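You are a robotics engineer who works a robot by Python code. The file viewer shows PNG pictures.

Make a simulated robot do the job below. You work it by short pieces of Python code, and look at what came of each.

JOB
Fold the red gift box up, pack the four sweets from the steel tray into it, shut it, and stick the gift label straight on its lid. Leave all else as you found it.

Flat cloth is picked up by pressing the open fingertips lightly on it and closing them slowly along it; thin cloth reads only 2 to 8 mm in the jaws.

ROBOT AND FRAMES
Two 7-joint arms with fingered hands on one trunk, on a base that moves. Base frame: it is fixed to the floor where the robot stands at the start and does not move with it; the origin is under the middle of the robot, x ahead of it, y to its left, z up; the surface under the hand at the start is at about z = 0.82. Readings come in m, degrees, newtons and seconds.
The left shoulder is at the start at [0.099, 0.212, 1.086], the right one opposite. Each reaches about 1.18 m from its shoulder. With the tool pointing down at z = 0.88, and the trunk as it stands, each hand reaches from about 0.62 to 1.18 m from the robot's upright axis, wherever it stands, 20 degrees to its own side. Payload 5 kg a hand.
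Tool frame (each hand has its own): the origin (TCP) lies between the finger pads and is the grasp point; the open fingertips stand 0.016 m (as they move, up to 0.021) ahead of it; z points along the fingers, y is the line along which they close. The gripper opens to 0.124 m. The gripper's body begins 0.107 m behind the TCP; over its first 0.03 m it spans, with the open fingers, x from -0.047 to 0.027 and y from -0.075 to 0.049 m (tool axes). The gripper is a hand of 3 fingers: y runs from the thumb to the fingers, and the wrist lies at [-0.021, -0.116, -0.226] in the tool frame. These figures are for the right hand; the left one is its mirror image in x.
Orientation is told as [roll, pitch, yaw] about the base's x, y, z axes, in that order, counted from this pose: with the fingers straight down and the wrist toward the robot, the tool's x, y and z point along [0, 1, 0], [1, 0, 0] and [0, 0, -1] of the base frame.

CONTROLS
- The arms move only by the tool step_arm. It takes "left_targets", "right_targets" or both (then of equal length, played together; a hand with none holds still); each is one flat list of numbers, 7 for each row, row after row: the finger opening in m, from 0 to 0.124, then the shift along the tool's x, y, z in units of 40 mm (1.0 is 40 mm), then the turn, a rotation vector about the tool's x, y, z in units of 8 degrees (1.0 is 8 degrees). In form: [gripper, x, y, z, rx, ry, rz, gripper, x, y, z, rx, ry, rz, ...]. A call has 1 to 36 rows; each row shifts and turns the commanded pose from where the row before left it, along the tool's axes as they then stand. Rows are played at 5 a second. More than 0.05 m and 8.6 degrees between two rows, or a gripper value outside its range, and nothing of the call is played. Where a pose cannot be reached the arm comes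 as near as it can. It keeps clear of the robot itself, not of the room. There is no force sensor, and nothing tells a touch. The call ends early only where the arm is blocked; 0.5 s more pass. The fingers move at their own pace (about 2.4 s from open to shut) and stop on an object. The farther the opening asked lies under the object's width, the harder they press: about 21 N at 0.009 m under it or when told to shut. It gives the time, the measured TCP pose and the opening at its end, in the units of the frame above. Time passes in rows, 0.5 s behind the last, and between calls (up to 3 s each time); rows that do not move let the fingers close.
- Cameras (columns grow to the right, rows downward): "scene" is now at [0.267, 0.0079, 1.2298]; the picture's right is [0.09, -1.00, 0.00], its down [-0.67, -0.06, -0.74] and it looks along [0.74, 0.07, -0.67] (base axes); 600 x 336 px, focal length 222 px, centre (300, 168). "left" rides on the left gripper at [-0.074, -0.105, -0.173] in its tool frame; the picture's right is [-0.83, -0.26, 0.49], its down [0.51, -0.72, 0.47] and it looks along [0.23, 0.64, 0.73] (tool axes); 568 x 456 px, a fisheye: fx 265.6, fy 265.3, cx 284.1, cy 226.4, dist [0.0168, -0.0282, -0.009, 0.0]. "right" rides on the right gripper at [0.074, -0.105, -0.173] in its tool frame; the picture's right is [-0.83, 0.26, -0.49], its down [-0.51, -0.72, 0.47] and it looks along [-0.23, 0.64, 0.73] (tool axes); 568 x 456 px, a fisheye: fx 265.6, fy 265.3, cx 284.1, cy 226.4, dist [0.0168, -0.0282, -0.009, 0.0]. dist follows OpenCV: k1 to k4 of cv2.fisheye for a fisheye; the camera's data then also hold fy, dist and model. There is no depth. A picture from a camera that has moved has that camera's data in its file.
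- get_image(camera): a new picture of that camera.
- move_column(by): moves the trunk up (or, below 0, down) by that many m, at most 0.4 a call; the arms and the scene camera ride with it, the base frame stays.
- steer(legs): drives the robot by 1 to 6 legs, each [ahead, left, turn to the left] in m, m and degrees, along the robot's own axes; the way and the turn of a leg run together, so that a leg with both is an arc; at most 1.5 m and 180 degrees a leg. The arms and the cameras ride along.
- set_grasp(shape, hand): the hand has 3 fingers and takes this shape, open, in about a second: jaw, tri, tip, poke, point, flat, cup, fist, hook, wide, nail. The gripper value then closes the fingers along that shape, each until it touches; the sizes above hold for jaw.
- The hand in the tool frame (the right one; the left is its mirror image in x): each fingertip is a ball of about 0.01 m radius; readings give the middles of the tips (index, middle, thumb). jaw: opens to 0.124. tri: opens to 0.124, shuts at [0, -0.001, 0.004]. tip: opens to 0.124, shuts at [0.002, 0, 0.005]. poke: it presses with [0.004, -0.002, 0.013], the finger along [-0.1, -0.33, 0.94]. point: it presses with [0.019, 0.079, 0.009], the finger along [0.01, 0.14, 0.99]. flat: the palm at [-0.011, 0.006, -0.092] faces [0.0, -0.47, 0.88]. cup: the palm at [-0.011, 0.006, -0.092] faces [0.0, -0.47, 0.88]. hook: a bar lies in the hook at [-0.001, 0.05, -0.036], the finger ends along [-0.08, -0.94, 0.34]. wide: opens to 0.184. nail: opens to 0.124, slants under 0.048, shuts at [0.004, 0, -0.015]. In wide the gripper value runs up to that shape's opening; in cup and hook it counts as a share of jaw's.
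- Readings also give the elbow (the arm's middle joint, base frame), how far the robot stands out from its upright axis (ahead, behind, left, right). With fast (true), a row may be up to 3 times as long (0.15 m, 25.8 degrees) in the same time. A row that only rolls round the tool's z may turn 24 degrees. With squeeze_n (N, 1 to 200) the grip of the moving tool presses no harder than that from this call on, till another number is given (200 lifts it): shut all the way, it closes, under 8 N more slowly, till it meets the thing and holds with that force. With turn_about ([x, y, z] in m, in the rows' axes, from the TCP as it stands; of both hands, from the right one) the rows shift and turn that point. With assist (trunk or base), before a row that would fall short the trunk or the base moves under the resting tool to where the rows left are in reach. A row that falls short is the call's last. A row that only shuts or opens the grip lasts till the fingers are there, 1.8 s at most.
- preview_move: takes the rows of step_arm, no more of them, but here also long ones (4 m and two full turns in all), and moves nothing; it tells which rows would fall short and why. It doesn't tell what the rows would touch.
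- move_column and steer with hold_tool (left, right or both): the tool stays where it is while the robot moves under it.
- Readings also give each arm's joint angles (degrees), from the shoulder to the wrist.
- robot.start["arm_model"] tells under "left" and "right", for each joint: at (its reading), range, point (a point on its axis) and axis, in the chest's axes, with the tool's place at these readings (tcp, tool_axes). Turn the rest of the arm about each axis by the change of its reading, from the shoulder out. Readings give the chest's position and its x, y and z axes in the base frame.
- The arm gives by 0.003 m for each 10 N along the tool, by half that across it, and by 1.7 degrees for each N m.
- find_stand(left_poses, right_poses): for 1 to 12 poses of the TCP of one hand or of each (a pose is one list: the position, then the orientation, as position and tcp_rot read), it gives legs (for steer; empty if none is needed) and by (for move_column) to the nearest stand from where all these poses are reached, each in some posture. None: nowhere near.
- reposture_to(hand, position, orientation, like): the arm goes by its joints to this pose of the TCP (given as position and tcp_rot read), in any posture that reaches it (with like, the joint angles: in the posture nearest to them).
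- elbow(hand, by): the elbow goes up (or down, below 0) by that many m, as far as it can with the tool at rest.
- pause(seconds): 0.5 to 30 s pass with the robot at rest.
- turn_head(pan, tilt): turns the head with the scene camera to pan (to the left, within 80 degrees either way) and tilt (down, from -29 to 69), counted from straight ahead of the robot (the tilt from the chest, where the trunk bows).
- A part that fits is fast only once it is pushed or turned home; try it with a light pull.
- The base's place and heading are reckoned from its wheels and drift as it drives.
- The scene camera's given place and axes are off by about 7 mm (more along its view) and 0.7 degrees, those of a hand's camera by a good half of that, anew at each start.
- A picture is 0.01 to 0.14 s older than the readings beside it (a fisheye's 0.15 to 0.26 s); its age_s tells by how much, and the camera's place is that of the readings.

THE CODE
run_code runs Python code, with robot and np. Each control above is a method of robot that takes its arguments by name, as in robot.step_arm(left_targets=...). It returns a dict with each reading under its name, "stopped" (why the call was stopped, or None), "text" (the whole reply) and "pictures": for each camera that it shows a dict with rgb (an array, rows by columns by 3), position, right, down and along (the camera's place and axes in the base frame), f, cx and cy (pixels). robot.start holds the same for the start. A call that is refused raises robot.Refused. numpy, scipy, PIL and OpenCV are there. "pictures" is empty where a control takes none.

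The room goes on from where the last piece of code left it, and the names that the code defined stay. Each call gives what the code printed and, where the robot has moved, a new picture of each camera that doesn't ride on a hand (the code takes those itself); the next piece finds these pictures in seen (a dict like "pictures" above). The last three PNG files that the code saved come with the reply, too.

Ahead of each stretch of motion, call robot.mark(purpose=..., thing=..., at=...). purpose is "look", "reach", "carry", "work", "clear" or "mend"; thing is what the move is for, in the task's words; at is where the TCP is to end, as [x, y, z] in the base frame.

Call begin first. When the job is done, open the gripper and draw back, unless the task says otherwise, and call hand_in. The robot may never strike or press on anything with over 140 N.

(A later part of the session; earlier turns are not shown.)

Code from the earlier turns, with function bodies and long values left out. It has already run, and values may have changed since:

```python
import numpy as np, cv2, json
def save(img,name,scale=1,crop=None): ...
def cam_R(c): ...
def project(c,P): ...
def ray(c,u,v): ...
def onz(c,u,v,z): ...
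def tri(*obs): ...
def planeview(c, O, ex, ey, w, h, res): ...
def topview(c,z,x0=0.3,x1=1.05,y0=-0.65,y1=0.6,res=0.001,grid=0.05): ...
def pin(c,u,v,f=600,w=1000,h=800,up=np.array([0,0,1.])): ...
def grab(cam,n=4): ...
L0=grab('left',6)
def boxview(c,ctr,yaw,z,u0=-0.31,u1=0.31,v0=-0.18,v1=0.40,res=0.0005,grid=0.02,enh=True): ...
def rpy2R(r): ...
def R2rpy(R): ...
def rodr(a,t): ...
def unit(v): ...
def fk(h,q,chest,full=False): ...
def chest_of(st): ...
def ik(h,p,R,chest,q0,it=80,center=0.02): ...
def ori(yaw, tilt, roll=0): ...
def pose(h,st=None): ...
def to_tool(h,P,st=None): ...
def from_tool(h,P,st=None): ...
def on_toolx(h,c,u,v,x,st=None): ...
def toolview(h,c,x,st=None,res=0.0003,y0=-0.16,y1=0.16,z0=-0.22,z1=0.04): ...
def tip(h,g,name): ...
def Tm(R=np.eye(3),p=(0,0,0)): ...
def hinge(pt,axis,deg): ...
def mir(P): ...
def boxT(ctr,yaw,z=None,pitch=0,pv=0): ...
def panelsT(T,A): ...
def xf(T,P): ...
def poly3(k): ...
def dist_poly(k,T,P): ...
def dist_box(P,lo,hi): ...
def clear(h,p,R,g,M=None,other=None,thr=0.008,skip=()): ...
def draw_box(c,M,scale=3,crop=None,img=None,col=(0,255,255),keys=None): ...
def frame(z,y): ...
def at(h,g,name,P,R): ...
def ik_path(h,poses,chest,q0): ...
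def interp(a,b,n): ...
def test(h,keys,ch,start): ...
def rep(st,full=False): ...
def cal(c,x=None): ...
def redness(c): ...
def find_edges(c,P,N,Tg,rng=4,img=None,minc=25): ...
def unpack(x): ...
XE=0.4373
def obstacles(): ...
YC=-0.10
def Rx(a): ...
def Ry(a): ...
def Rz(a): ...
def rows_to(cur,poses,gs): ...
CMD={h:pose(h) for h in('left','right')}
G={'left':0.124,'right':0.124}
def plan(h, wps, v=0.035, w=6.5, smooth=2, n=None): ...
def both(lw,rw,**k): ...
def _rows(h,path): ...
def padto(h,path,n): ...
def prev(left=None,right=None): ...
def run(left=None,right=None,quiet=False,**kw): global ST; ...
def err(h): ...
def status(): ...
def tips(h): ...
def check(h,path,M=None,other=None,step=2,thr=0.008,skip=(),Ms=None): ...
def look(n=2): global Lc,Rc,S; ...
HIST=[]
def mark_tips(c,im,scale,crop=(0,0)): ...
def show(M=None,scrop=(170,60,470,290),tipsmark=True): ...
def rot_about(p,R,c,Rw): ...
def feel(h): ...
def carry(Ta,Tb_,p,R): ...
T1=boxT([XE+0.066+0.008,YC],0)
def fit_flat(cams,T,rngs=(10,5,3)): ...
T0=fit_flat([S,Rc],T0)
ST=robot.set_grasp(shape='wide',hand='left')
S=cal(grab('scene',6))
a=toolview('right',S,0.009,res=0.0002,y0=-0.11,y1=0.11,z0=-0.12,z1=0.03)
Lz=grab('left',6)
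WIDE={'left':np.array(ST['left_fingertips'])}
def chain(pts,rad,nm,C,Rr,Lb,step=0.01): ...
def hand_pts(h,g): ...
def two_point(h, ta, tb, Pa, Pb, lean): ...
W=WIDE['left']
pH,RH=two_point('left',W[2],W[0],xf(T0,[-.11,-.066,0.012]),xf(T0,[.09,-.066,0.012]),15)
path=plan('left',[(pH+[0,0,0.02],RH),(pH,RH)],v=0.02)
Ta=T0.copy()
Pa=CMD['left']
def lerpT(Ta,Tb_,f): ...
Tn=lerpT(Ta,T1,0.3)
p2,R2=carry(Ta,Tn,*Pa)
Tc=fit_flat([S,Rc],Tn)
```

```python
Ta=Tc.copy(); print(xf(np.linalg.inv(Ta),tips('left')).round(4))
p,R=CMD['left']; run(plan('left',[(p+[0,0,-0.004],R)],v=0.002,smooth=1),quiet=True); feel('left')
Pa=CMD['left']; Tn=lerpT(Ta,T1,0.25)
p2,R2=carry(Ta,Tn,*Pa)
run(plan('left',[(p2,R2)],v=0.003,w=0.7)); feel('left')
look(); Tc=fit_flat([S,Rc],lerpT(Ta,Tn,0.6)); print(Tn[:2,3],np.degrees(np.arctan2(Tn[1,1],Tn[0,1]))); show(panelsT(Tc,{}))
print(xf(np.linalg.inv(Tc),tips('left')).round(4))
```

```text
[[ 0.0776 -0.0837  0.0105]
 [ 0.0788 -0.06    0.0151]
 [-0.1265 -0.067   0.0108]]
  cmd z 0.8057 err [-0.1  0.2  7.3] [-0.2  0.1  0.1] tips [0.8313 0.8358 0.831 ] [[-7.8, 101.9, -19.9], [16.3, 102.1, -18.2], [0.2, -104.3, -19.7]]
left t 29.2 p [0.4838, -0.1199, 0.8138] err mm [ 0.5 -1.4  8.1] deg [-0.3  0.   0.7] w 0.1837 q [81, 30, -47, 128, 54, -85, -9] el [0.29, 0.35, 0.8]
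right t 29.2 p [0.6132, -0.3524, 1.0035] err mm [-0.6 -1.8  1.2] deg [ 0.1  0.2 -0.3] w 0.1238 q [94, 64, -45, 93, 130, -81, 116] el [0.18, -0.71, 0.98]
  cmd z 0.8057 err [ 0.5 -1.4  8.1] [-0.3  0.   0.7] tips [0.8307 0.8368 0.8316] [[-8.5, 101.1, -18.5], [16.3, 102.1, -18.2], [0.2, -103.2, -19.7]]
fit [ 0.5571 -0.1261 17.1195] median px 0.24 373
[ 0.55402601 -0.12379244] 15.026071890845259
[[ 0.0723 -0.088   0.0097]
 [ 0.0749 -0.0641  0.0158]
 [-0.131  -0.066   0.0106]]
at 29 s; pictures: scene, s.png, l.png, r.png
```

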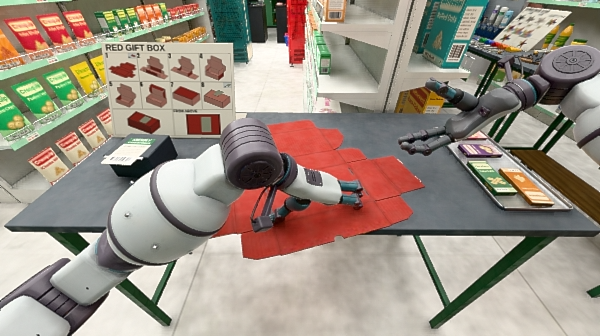

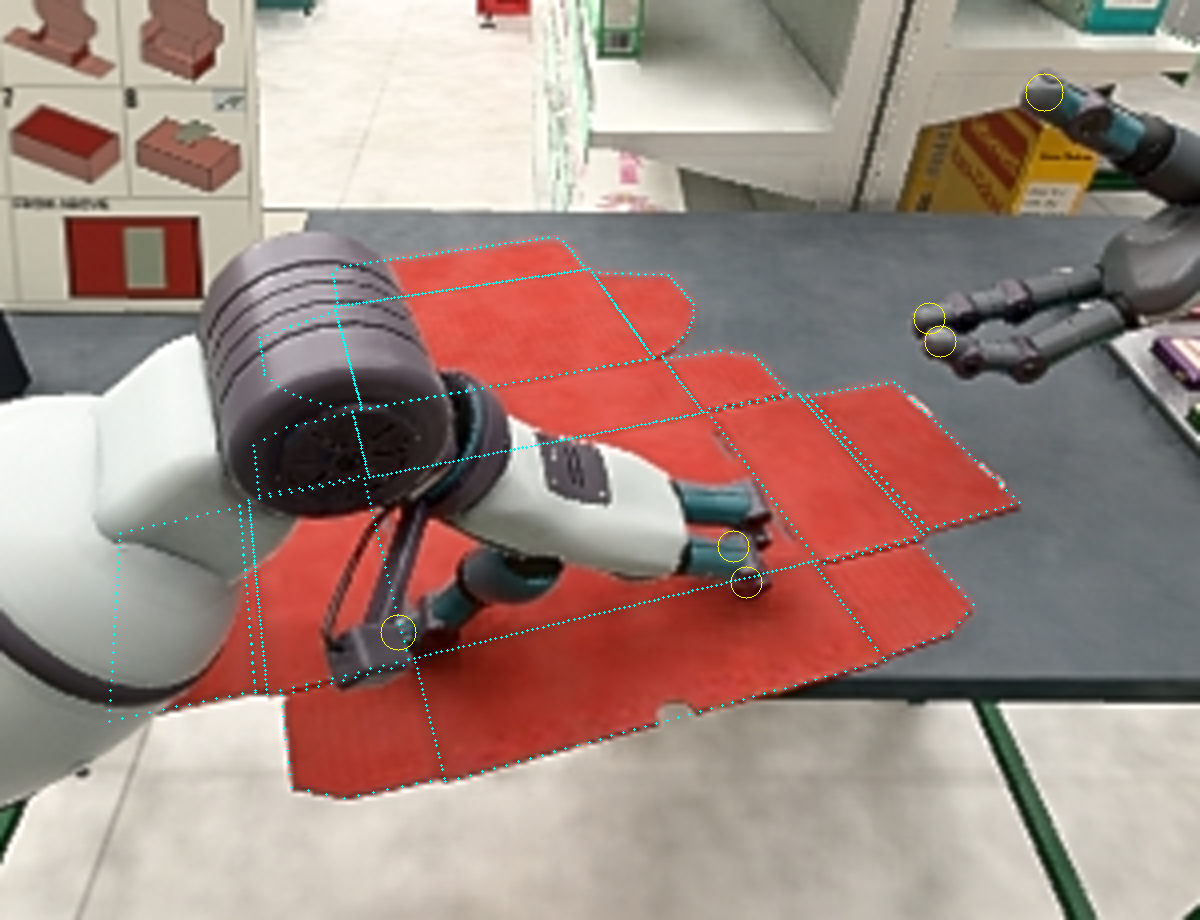

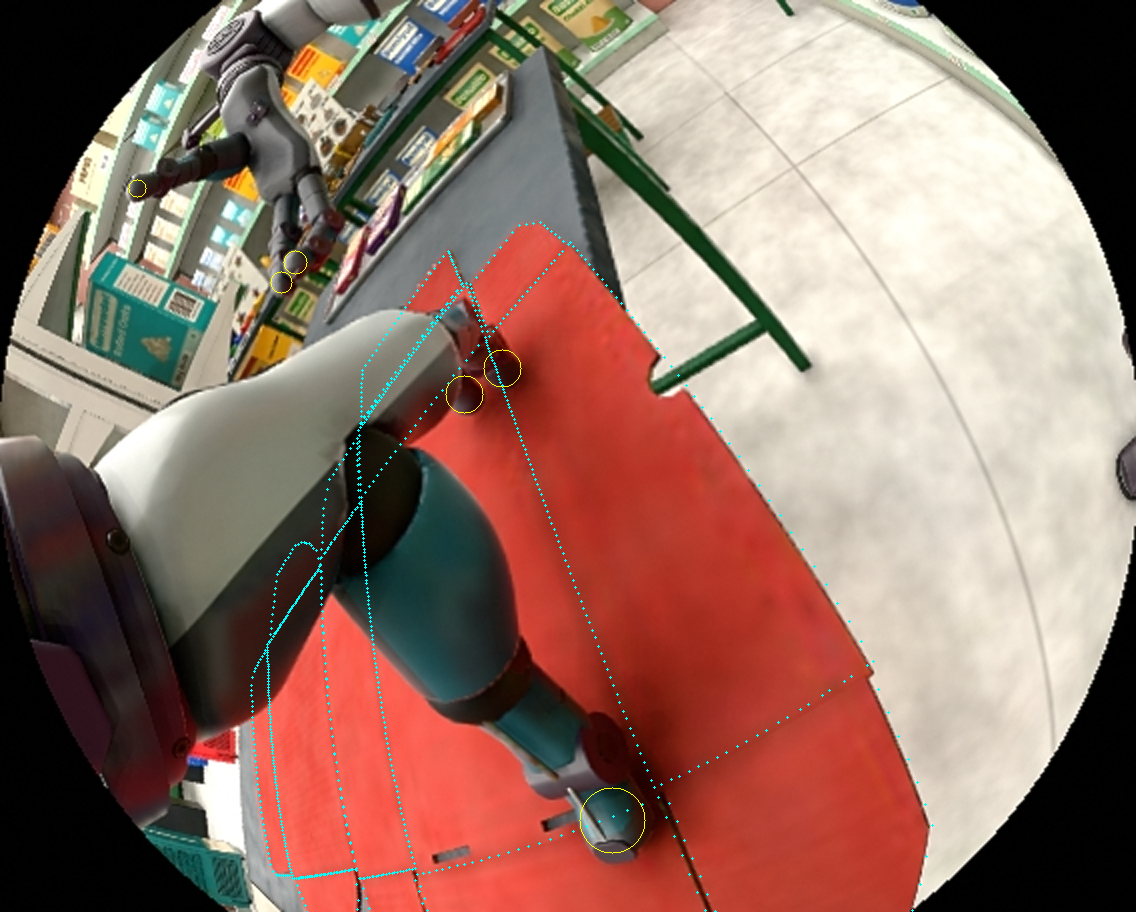

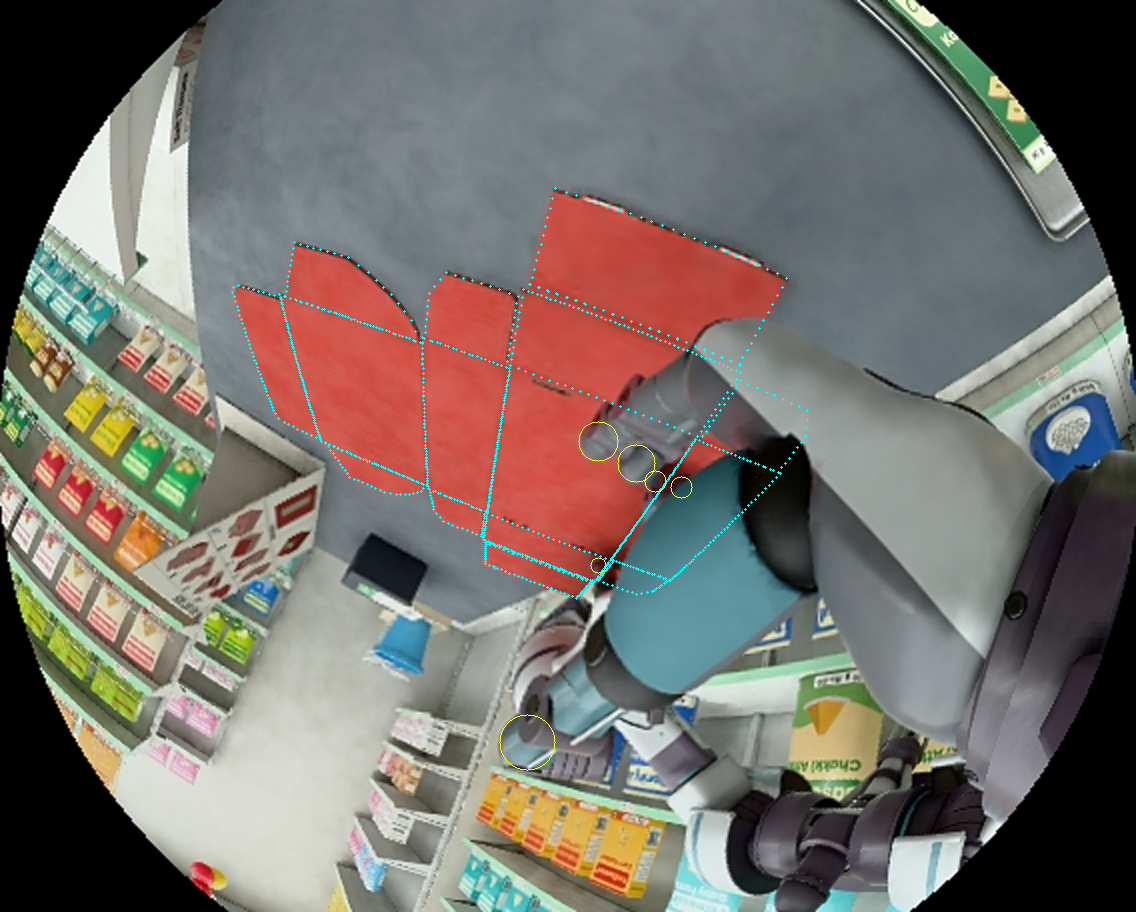

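```python
W=np.array([[-7.8,101.5,-19.5],[16.3,102.1,-18.2],[0.3,-103.2,-19.9]])/1000
Ta=Tc.copy()
pH,RH=two_point('left',W[2],W[0],xf(Ta,[-.095,0.045,0.0105]),xf(Ta,[.105,0.062,0.0105]),15)
p,R=CMD['left']
robot.mark(purpose='mend',thing='red gift box (new hold near its middle)',at=[float(v) for v in pH-[0,0,0.008]])
path=plan('left',[(p+[0,0,0.022],R),(pH+[0,0,0.014],RH),(pH,RH)],v=0.025)
G0,C0=G['left'],CMD['left']; CMD['left']=(pH,RH); path+=plan('left',[(pH-[0,0,0.008],RH)],v=0.003,smooth=1); CMD['left']=C0
check('left',path,None,skip=('table',)); run(path); feel('left')
Tgoal=boxT([XE+0.045,YC],0)
Pa=CMD['left']; Tn=lerpT(Ta,Tgoal,0.7); p2,R2=carry(Ta,Tn,*Pa)
robot.mark(purpose='work',thing='red gift box (slide the blank square to the table edge)',at=[float(v) for v in p2])
run(plan('left',[(p2,R2)],v=0.004,w=0.9)); feel('left')
look(); 
for f in (0.7,0.85,1.0): Tc=fit_flat([S,Rc],lerpT(Ta,Tn,f))
print(Tn[:2,3],np.degrees(np.arctan2(Tn[1,1],Tn[0,1]))); show(panelsT(Tc,{}))
print(xf(np.linalg.inv(Tc),tips('left')).round(4))
```

```text
left 11 rows; end q [ 98.  33. -62. 111.  56. -70.  -2.] elbow [0.35 0.36 0.9 ]
left t 31.7 p [0.6162, -0.1105, 0.8127] err mm [-1.9  2.   7.2] deg [ 0.1 -0.1  0.1] w 0.1839 q [86, 26, -46, 111, 50, -82, -10] el [0.33, 0.31, 0.82]
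right t 31.7 p [0.6128, -0.3523, 1.0039] err mm [-1.  -1.7  1.6] deg [-0.   0.2 -0.3] w 0.1238 q [94, 64, -45, 93, 130, -81, 116] el [0.18, -0.71, 0.98]
  cmd z 0.8055 err [-1.9  2.   7.2] [ 0.1 -0.1  0.1] tips [0.8319 0.8356 0.8306] [[-7.5, 102.5, -20.8], [16.3, 102.1, -18.2], [0.6, -103.3, -19.5]]
left t 35.2 p [0.5669, -0.1072, 0.8145] err mm [-0.3  0.   9. ] deg [0.1 0.2 0.2] w 0.1835 q [84, 29, -45, 116, 59, -82, -19] el [0.31, 0.33, 0.82]
right t 35.2 p [0.6133, -0.3522, 1.0035] err mm [-0.5 -1.6  1.2] deg [-0.   0.2 -0.3] w 0.1238 q [94, 64, -45, 93, 130, -81, 116] el [0.18, -0.71, 0.98]
  cmd z 0.8055 err [-0.3  0.   9. ] [0.1 0.2 0.2] tips [0.8316 0.8373 0.8334] [[-7.9, 101.0, -18.7], [16.3, 102.1, -18.2], [0.4, -103.0, -20.6]]
fit [ 0.5421 -0.1227 15.8457] median px 0.19 381
fit [ 0.5421 -0.1227 15.8458] median px 0.19 381
fit [ 0.5421 -0.1227 15.8459] median px 0.19 381
[ 0.5047314  -0.10782149] 5.135837517102741
[[ 0.0917  0.0096  0.0106]
 [ 0.0942  0.033   0.0163]
 [-0.1115  0.0294  0.0124]]
at 35 s; pictures: scene, s.png, l.png, r.png
```

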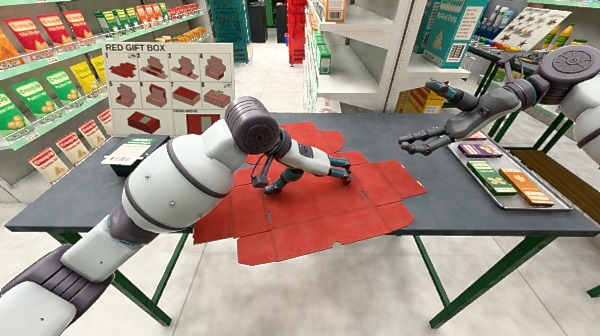

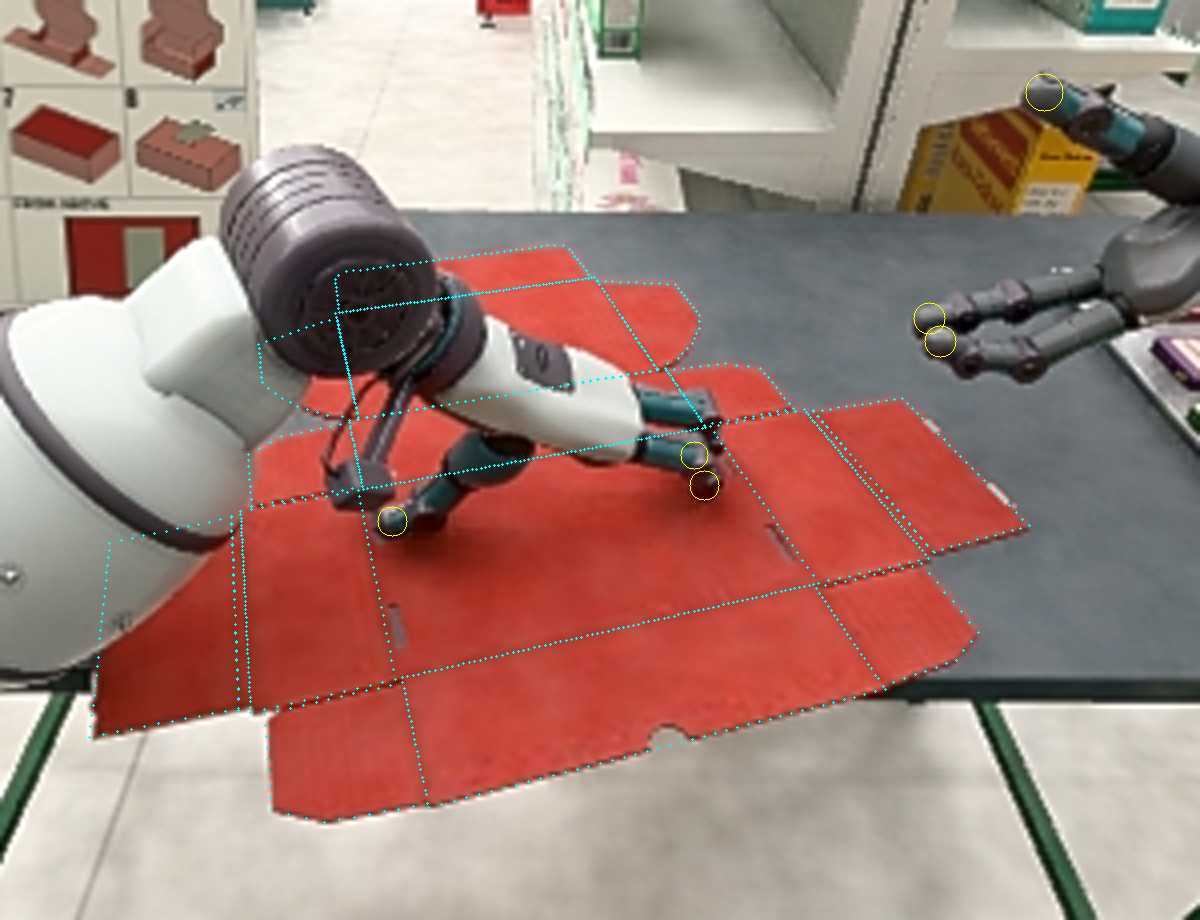

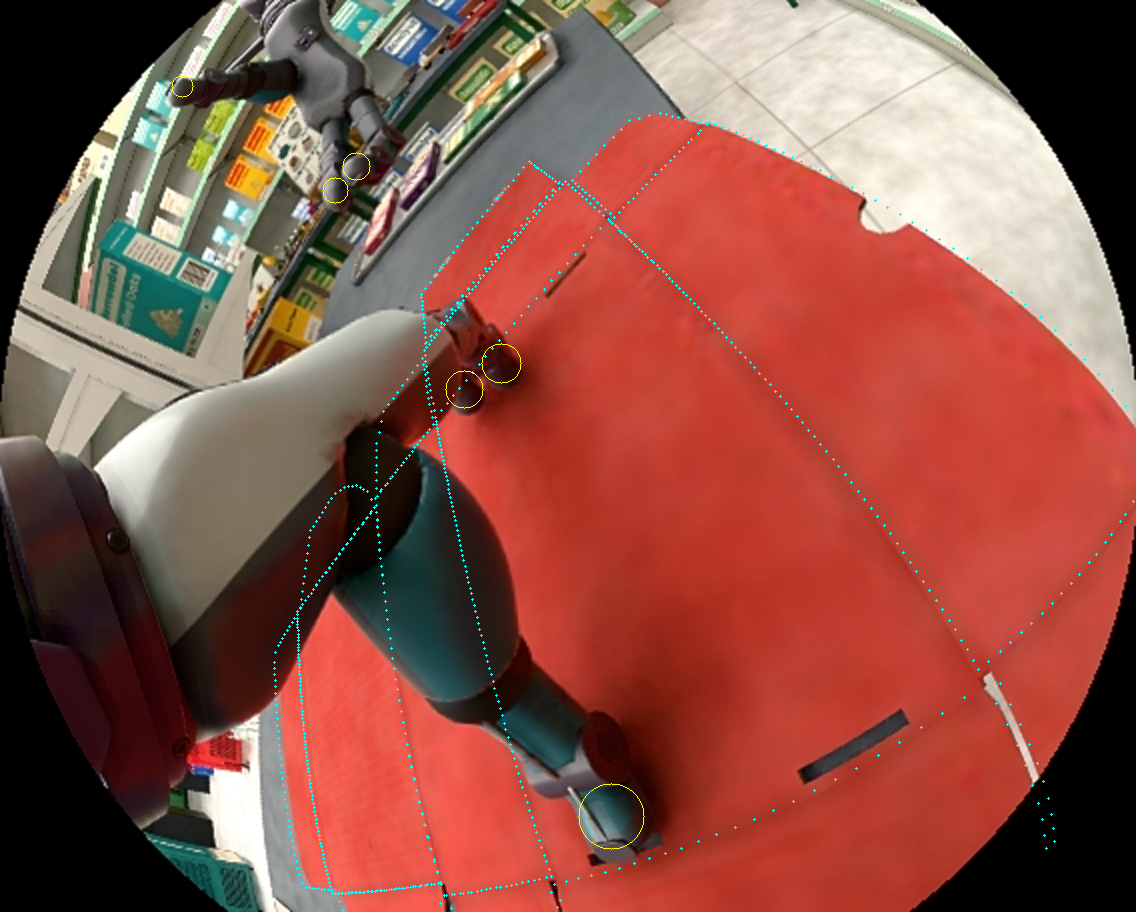

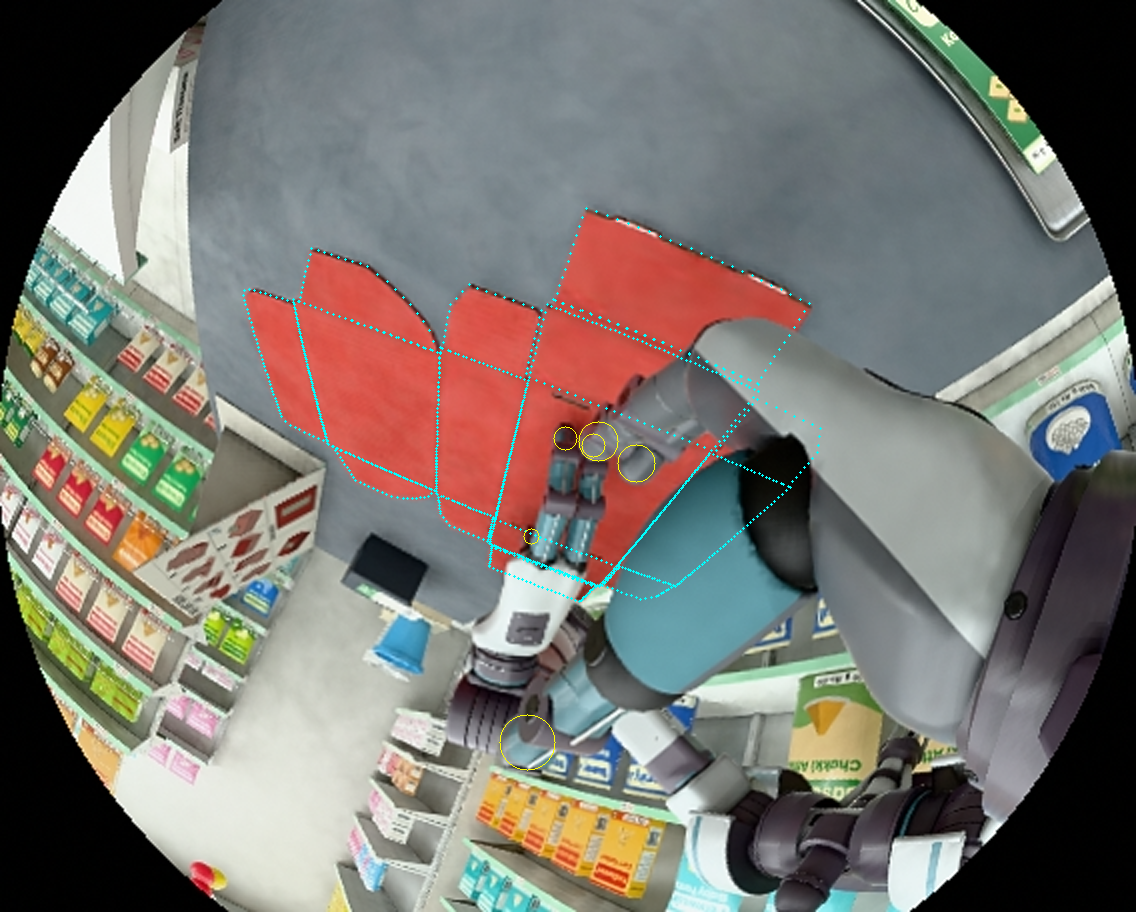

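```python
def palmup(head,slope,roll=0):
    # right hand palm up: index points along heading, sloping down by slope; roll about the index line
    R=ori(head-180,-(106-slope)); d=R@unit([0,np.sin(np.radians(16)),np.cos(np.radians(16))])
    return rodr(d,np.radians(roll))@R
def yawof(T): return np.degrees(np.arctan2(T[1,1],T[0,1]))
TIPS={'right':np.array([[0.0089,0.0707,0.0039],[-0.0148,0.0723,0.0048],[0.0006,-0.0723,0.0025]])}
def put(R,t,P): return (np.asarray(P)-R@t,R)
Rf=palmup(78,4); ti=TIPS['right'][0]
def onpanel(T,A,k,u,v,w): return xf(panelsT(T,A)[k],[u,v,w])
wp=[put(interp((0,CMD['right'][1]),(0,Rf),2)[0][1],ti,xf(Tc,[0.13,-0.16,0.07])),put(Rf,ti,xf(Tc,[0.045,-0.185,0.0])),put(Rf,ti,xf(Tc,[0.04,-0.175,-0.02])),put(Rf,ti,xf(Tc,[0.02,-0.138,-0.018]))]
p1=plan('right',wp,v=0.028); check('right',p1,panelsT(Tc,{}),step=1)
def then(h,path,wps,**k):
    C0,G0=CMD[h],G[h]; CMD[h]=path[-1][:2]; G[h]=path[-1][2]
    try: return plan(h,wps,**k)
    finally: CMD[h],G[h]=C0,G0
angs=np.arange(0,116,11.5)
p2=[put(palmup(78+8*a/115,4+14*a/115),ti,onpanel(Tc,{'F':a},'F',0.02,-0.138,-0.011))+(0.124,) for a in angs]
check('right',p2,Ms=[panelsT(Tc,{'F':a}) for a in angs],step=1,thr=0.004)
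print(clear('left',*pose('left'),0.184,panelsT(Tc,{'F':130})))
prev(right=p1+p2)
```

```text
right 13 ['F/index2:7']
  right 14 ['F/index4:3']
right 15 rows; end q [ 63.  80. -47. 136. 118. -30. 124.] elbow [ 0.04 -0.76  1.  ]
  right 0 ['F/index4:-3']
  right 1 ['F/index4:-1']
  right 2 ['F/index3:1']
  right 3 ['F/indextip:2']
  right 4 ['F/indextip:2']
  right 5 ['F/indextip:1']
  right 6 ['F/indextip:1']
  right 7 ['F/indextip:1']
  right 8 ['F/indextip:1']
  right 9 ['F/indextip:1']
  right 10 ['F/indextip:0', 'otherhand/indextip:31']
right 11 rows; end q [ 94.  66. -55. 127. 110. -58. 145.] elbow [ 0.17 -0.72  0.99]
['table/thumbtip:-0', 'base/thumbtip:-2']
['every row is in reach', 'right fingertips at the last pose, as now bent (base frame): [[0.489, -0.158, 0.881], [0.465, -0.156, 0.88], [0.481, -0.155, 1.024]]']
at 35 s; pictures: scene
```

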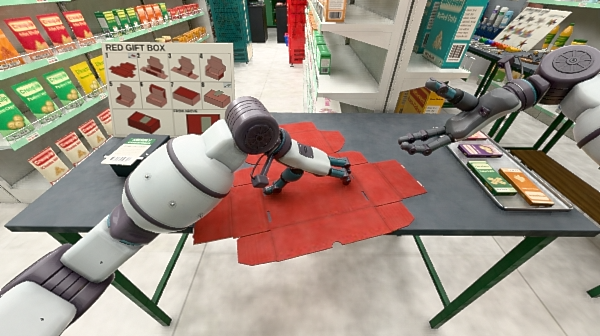

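```python
p,R=CMD['left']
robot.mark(purpose='reach',thing='front wall of the red gift box',at=[float(v) for v in p1[-1][0]])
run(plan('left',[(p+[0,0,0.004],R)]),p1)
print(xf(np.linalg.inv(Tc),tips('right')).round(4))
robot.mark(purpose='work',thing='front wall of the red gift box (fold up)',at=[float(v) for v in p2[-1][0]])
run(right=plan('right',p2,v=0.012))
print(xf(np.linalg.inv(Tc),tips('right')).round(4),ST['right_fingertips'])
look(); show(panelsT(Tc,{'F':115}))
```

```text
left t 38.7 p [0.5662, -0.1069, 0.8139] err mm [-1.   0.3  4.4] deg [-0.   0.2  0. ] w 0.1839 q [84, 29, -45, 116, 59, -82, -19] el [0.31, 0.33, 0.82]
right t 38.7 p [0.4016, -0.1978, 0.8715] err mm [-0.7 -1.9  0.2] deg [ 0.1 -0.3  0.1] w 0.1238 q [70, 81, -54, 136, 121, -28, 122] el [0.05, -0.77, 1.02]
[[ 0.0215 -0.1388 -0.0177]
 [ 0.0094 -0.1592 -0.0192]
 [ 0.0453 -0.1614  0.1217]]
left t 41.8 p [0.5678, -0.1074, 0.814] err mm [ 0.6 -0.2  4.5] deg [-0.   0.1  0. ] w 0.184 q [84, 29, -45, 116, 59, -82, -19] el [0.31, 0.33, 0.82]
right t 41.8 p [0.4783, -0.159, 0.9543] err mm [-1.5  0.5  2.6] deg [-0.4  0.8  0.1] w 0.122 q [92, 64, -51, 127, 109, -60, 147] el [0.18, -0.72, 0.98]
[[ 0.0179 -0.0629  0.0647]
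 [ 0.0105 -0.0856  0.0611]
 [ 0.0127 -0.0679  0.2054]] [[0.009, 0.0683, 0.0054], [-0.0148, 0.0723, 0.0048], [0.0006, -0.0723, 0.0025]]
at 42 s; pictures: scene, s.png, l.png, r.png
```

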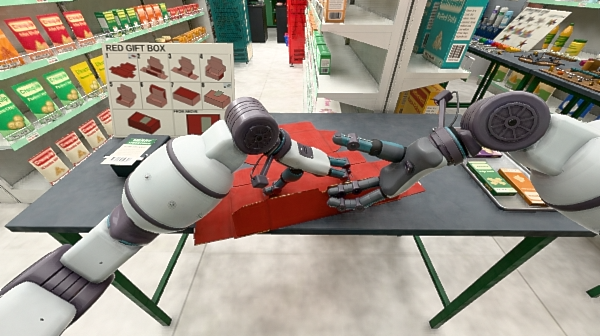

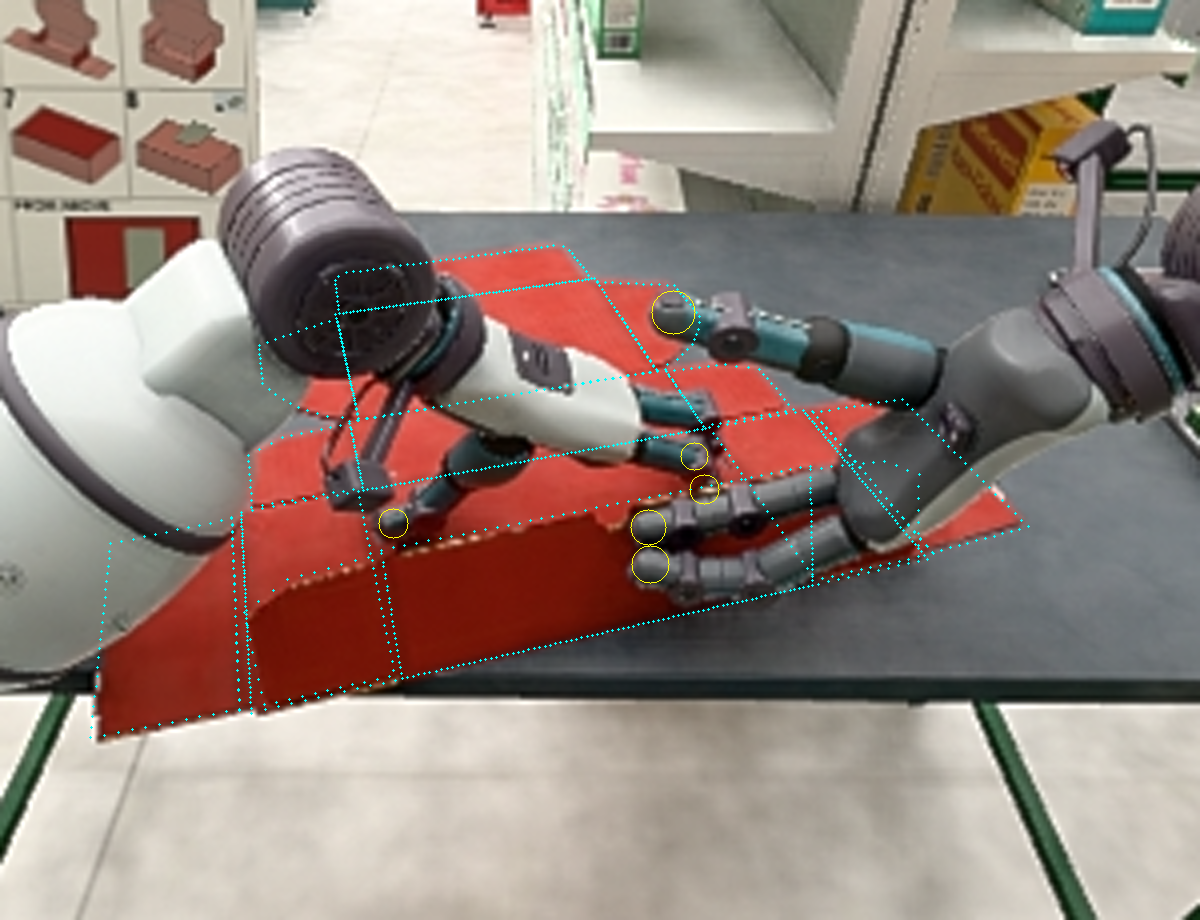

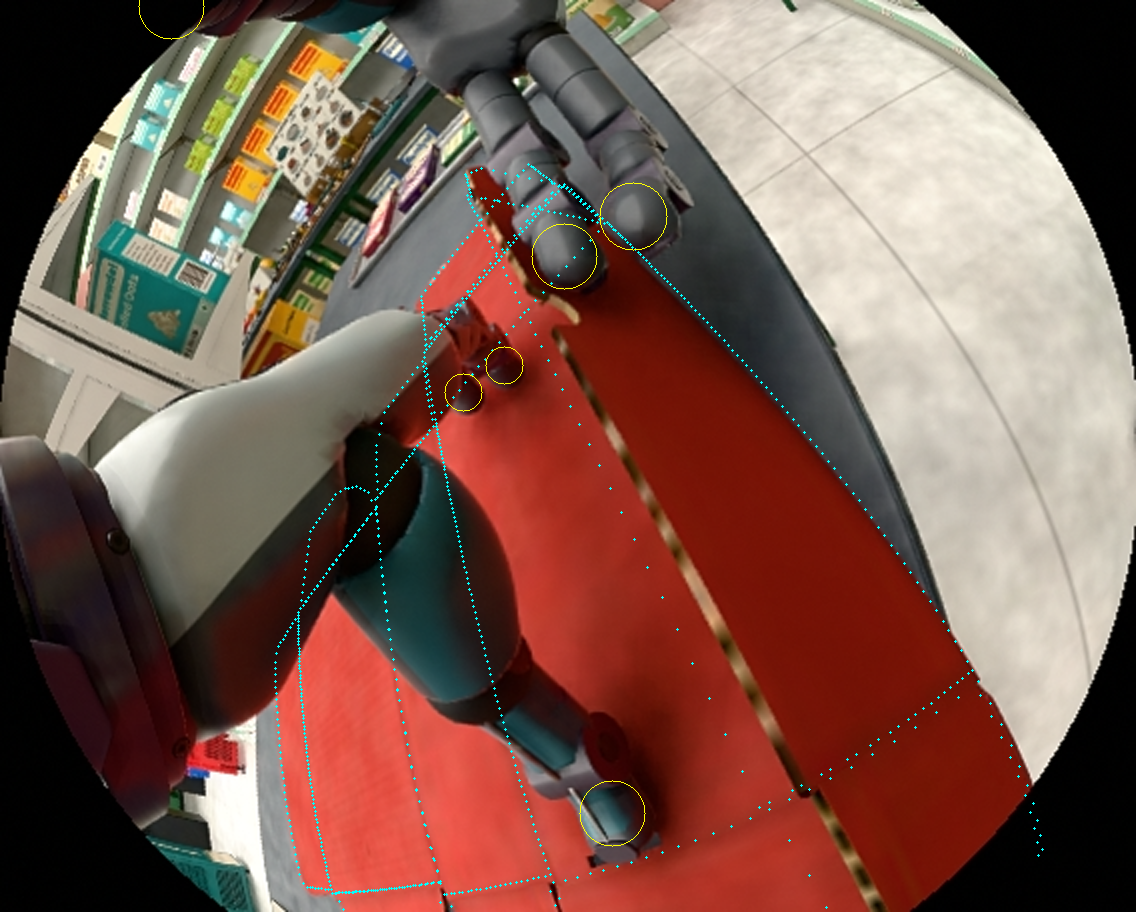

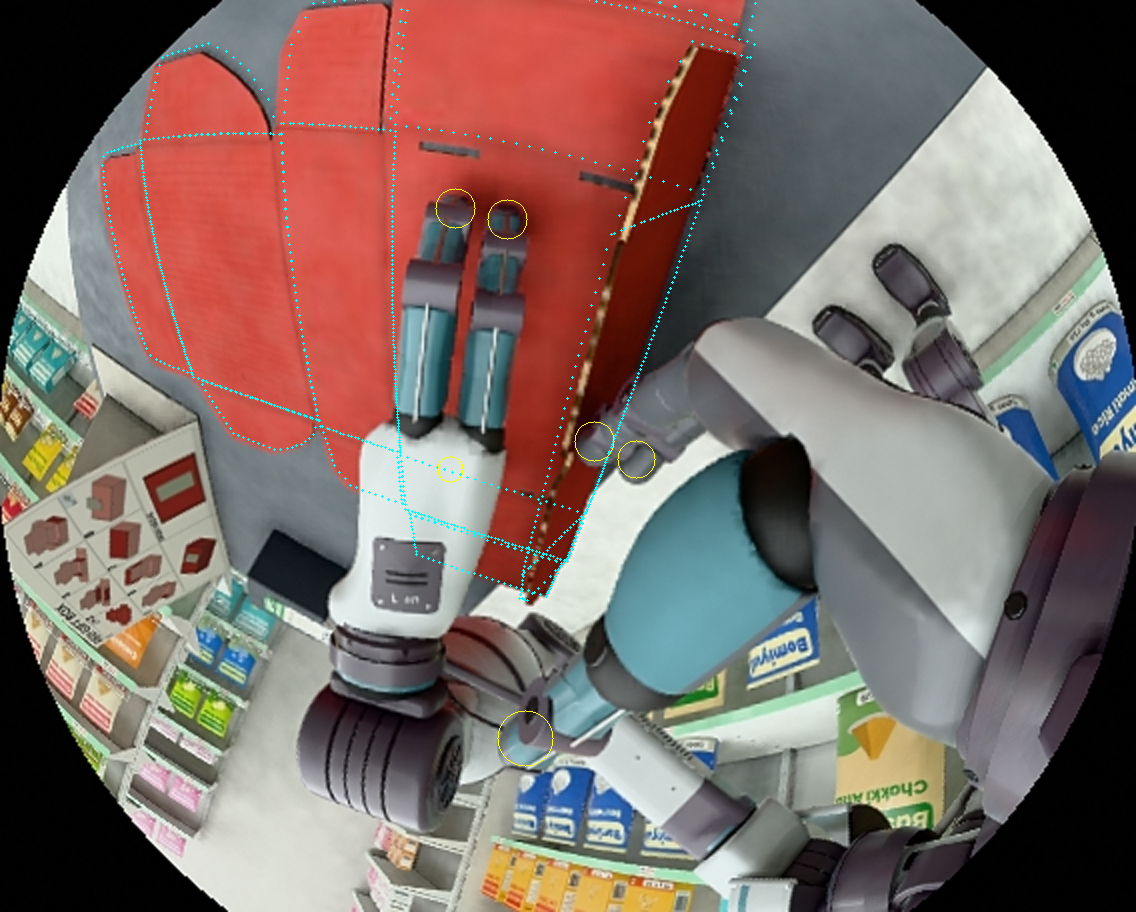

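```python
Rn=CMD['right'][1]
wp=[put(Rn,ti,onpanel(Tc,{'F':a},'F',0.02,-0.138,-0.011)) for a in (100,85,70)]
robot.mark(purpose='clear',thing='front wall of the red gift box',at=[float(v) for v in wp[-1][0]])
run(right=plan('right',wp,v=0.012))
print(xf(np.linalg.inv(Tc),tips('right')).round(4))
look(); show(panelsT(Tc,{'F':85}))
```

```text
left t 43.6 p [0.5684, -0.1077, 0.8145] err mm [ 1.2 -0.5  5. ] deg [ 0.   0.3 -0.1] w 0.184 q [84, 29, -45, 116, 59, -82, -19] el [0.31, 0.34, 0.82]
right t 43.6 p [0.4362, -0.1699, 0.9455] err mm [1.7 2.4 0.1] deg [-0.1  0.2 -0.2] w 0.1232 q [89, 70, -51, 133, 110, -56, 146] el [0.13, -0.74, 0.99]
[[ 0.017  -0.1058  0.0571]
 [ 0.0092 -0.1282  0.0521]
 [ 0.0119 -0.1122  0.1967]]
at 44 s; pictures: scene, s.png, l.png, r.png
```

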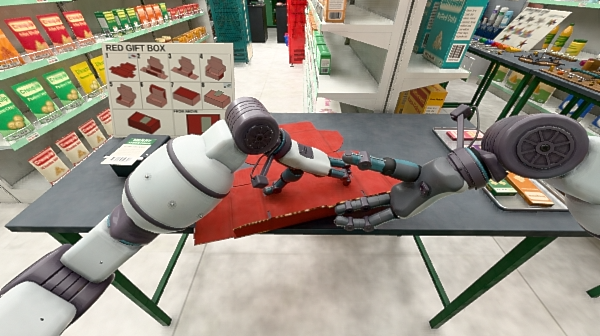

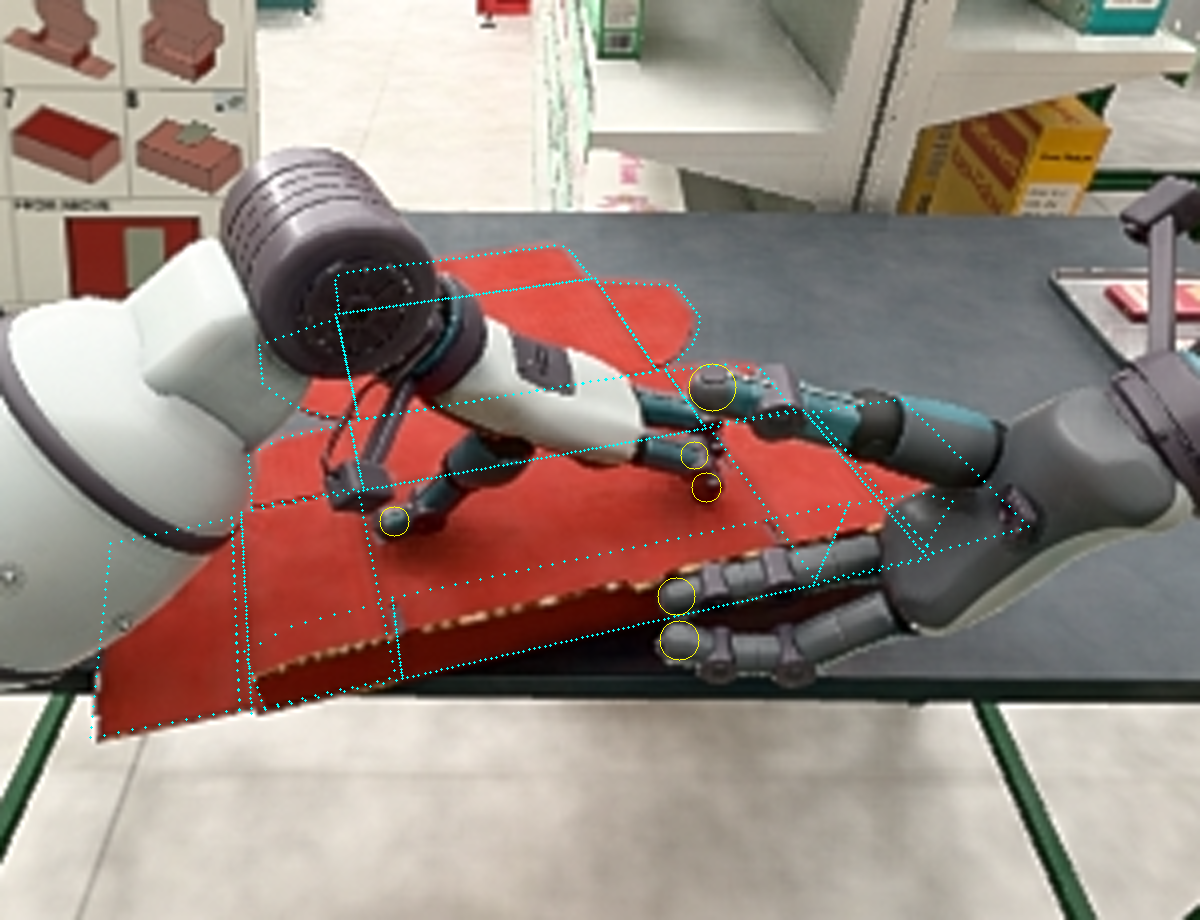

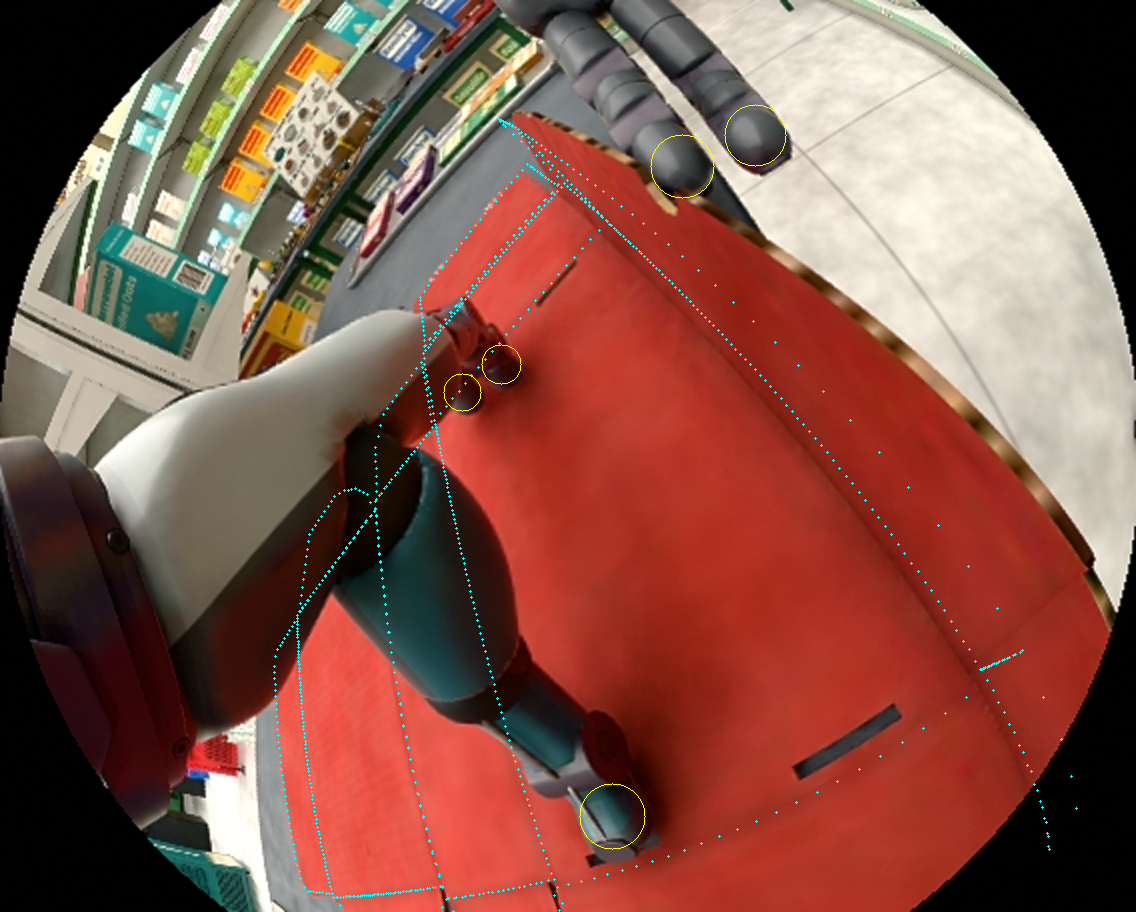

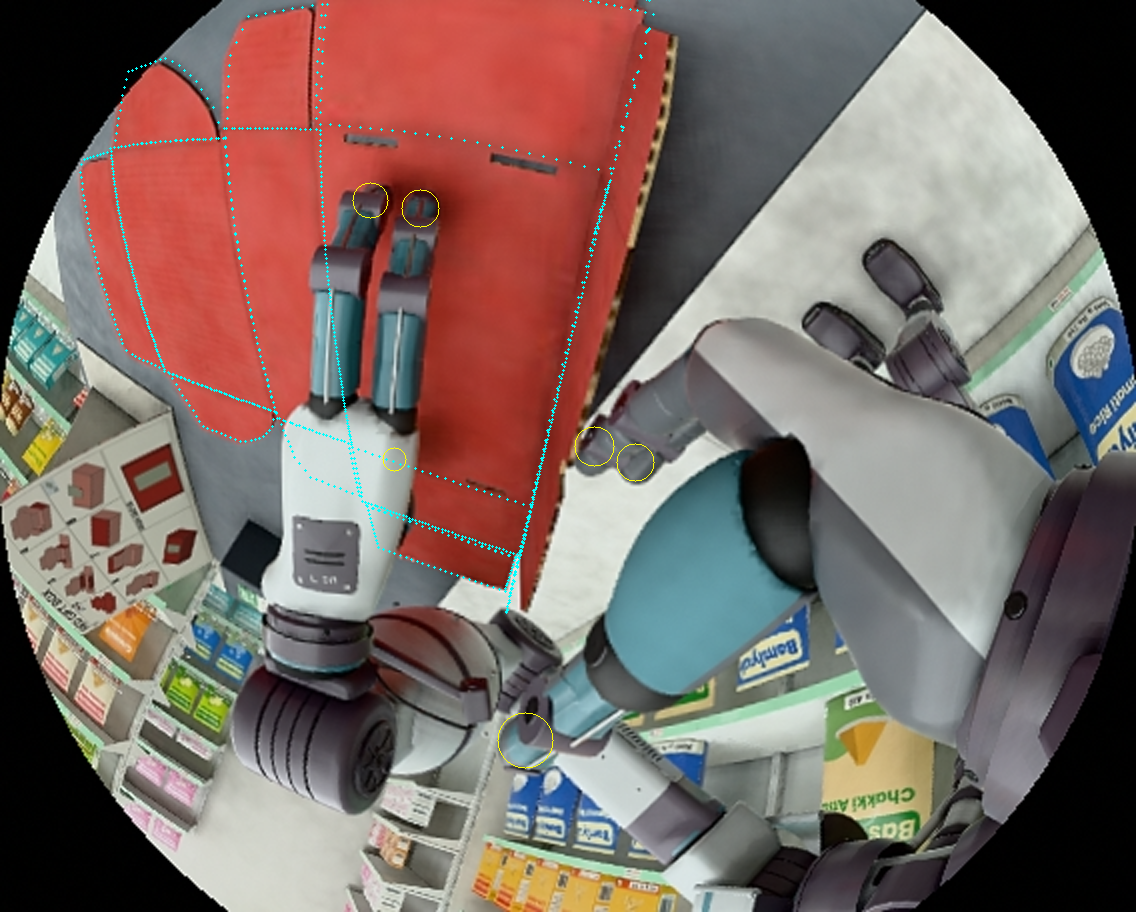

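```python
wp=[put(Rn,ti,onpanel(Tc,{'F':a},'F',0.02,-0.138,-0.011)) for a in (55,40)]
path=plan('right',wp,v=0.012); check('right',path)
run(right=path)
print(xf(np.linalg.inv(Tc),tips('right')).round(4))
look(); show(panelsT(Tc,{'F':55}))
```

```text
right 4 rows; end q [ 88.  75. -55. 135. 110. -52. 143.] elbow [ 0.11 -0.75  1.01]
left t 44.9 p [0.5682, -0.1074, 0.8144] err mm [ 1.  -0.2  4.9] deg [-0.   0.2  0.1] w 0.1838 q [84, 29, -45, 116, 59, -82, -19] el [0.31, 0.33, 0.82]
right t 44.9 p [0.4141, -0.1791, 0.9232] err mm [ 1.3 -0.6  0.6] deg [-0.1  0.2 -0.1] w 0.1223 q [85, 74, -52, 135, 110, -53, 144] el [0.11, -0.75, 1.0]
[[ 0.0205 -0.1301  0.0307]
 [ 0.0121 -0.152   0.0298]
 [ 0.0147 -0.136   0.1744]]
at 45 s; pictures: scene, s.png, l.png, r.png
```

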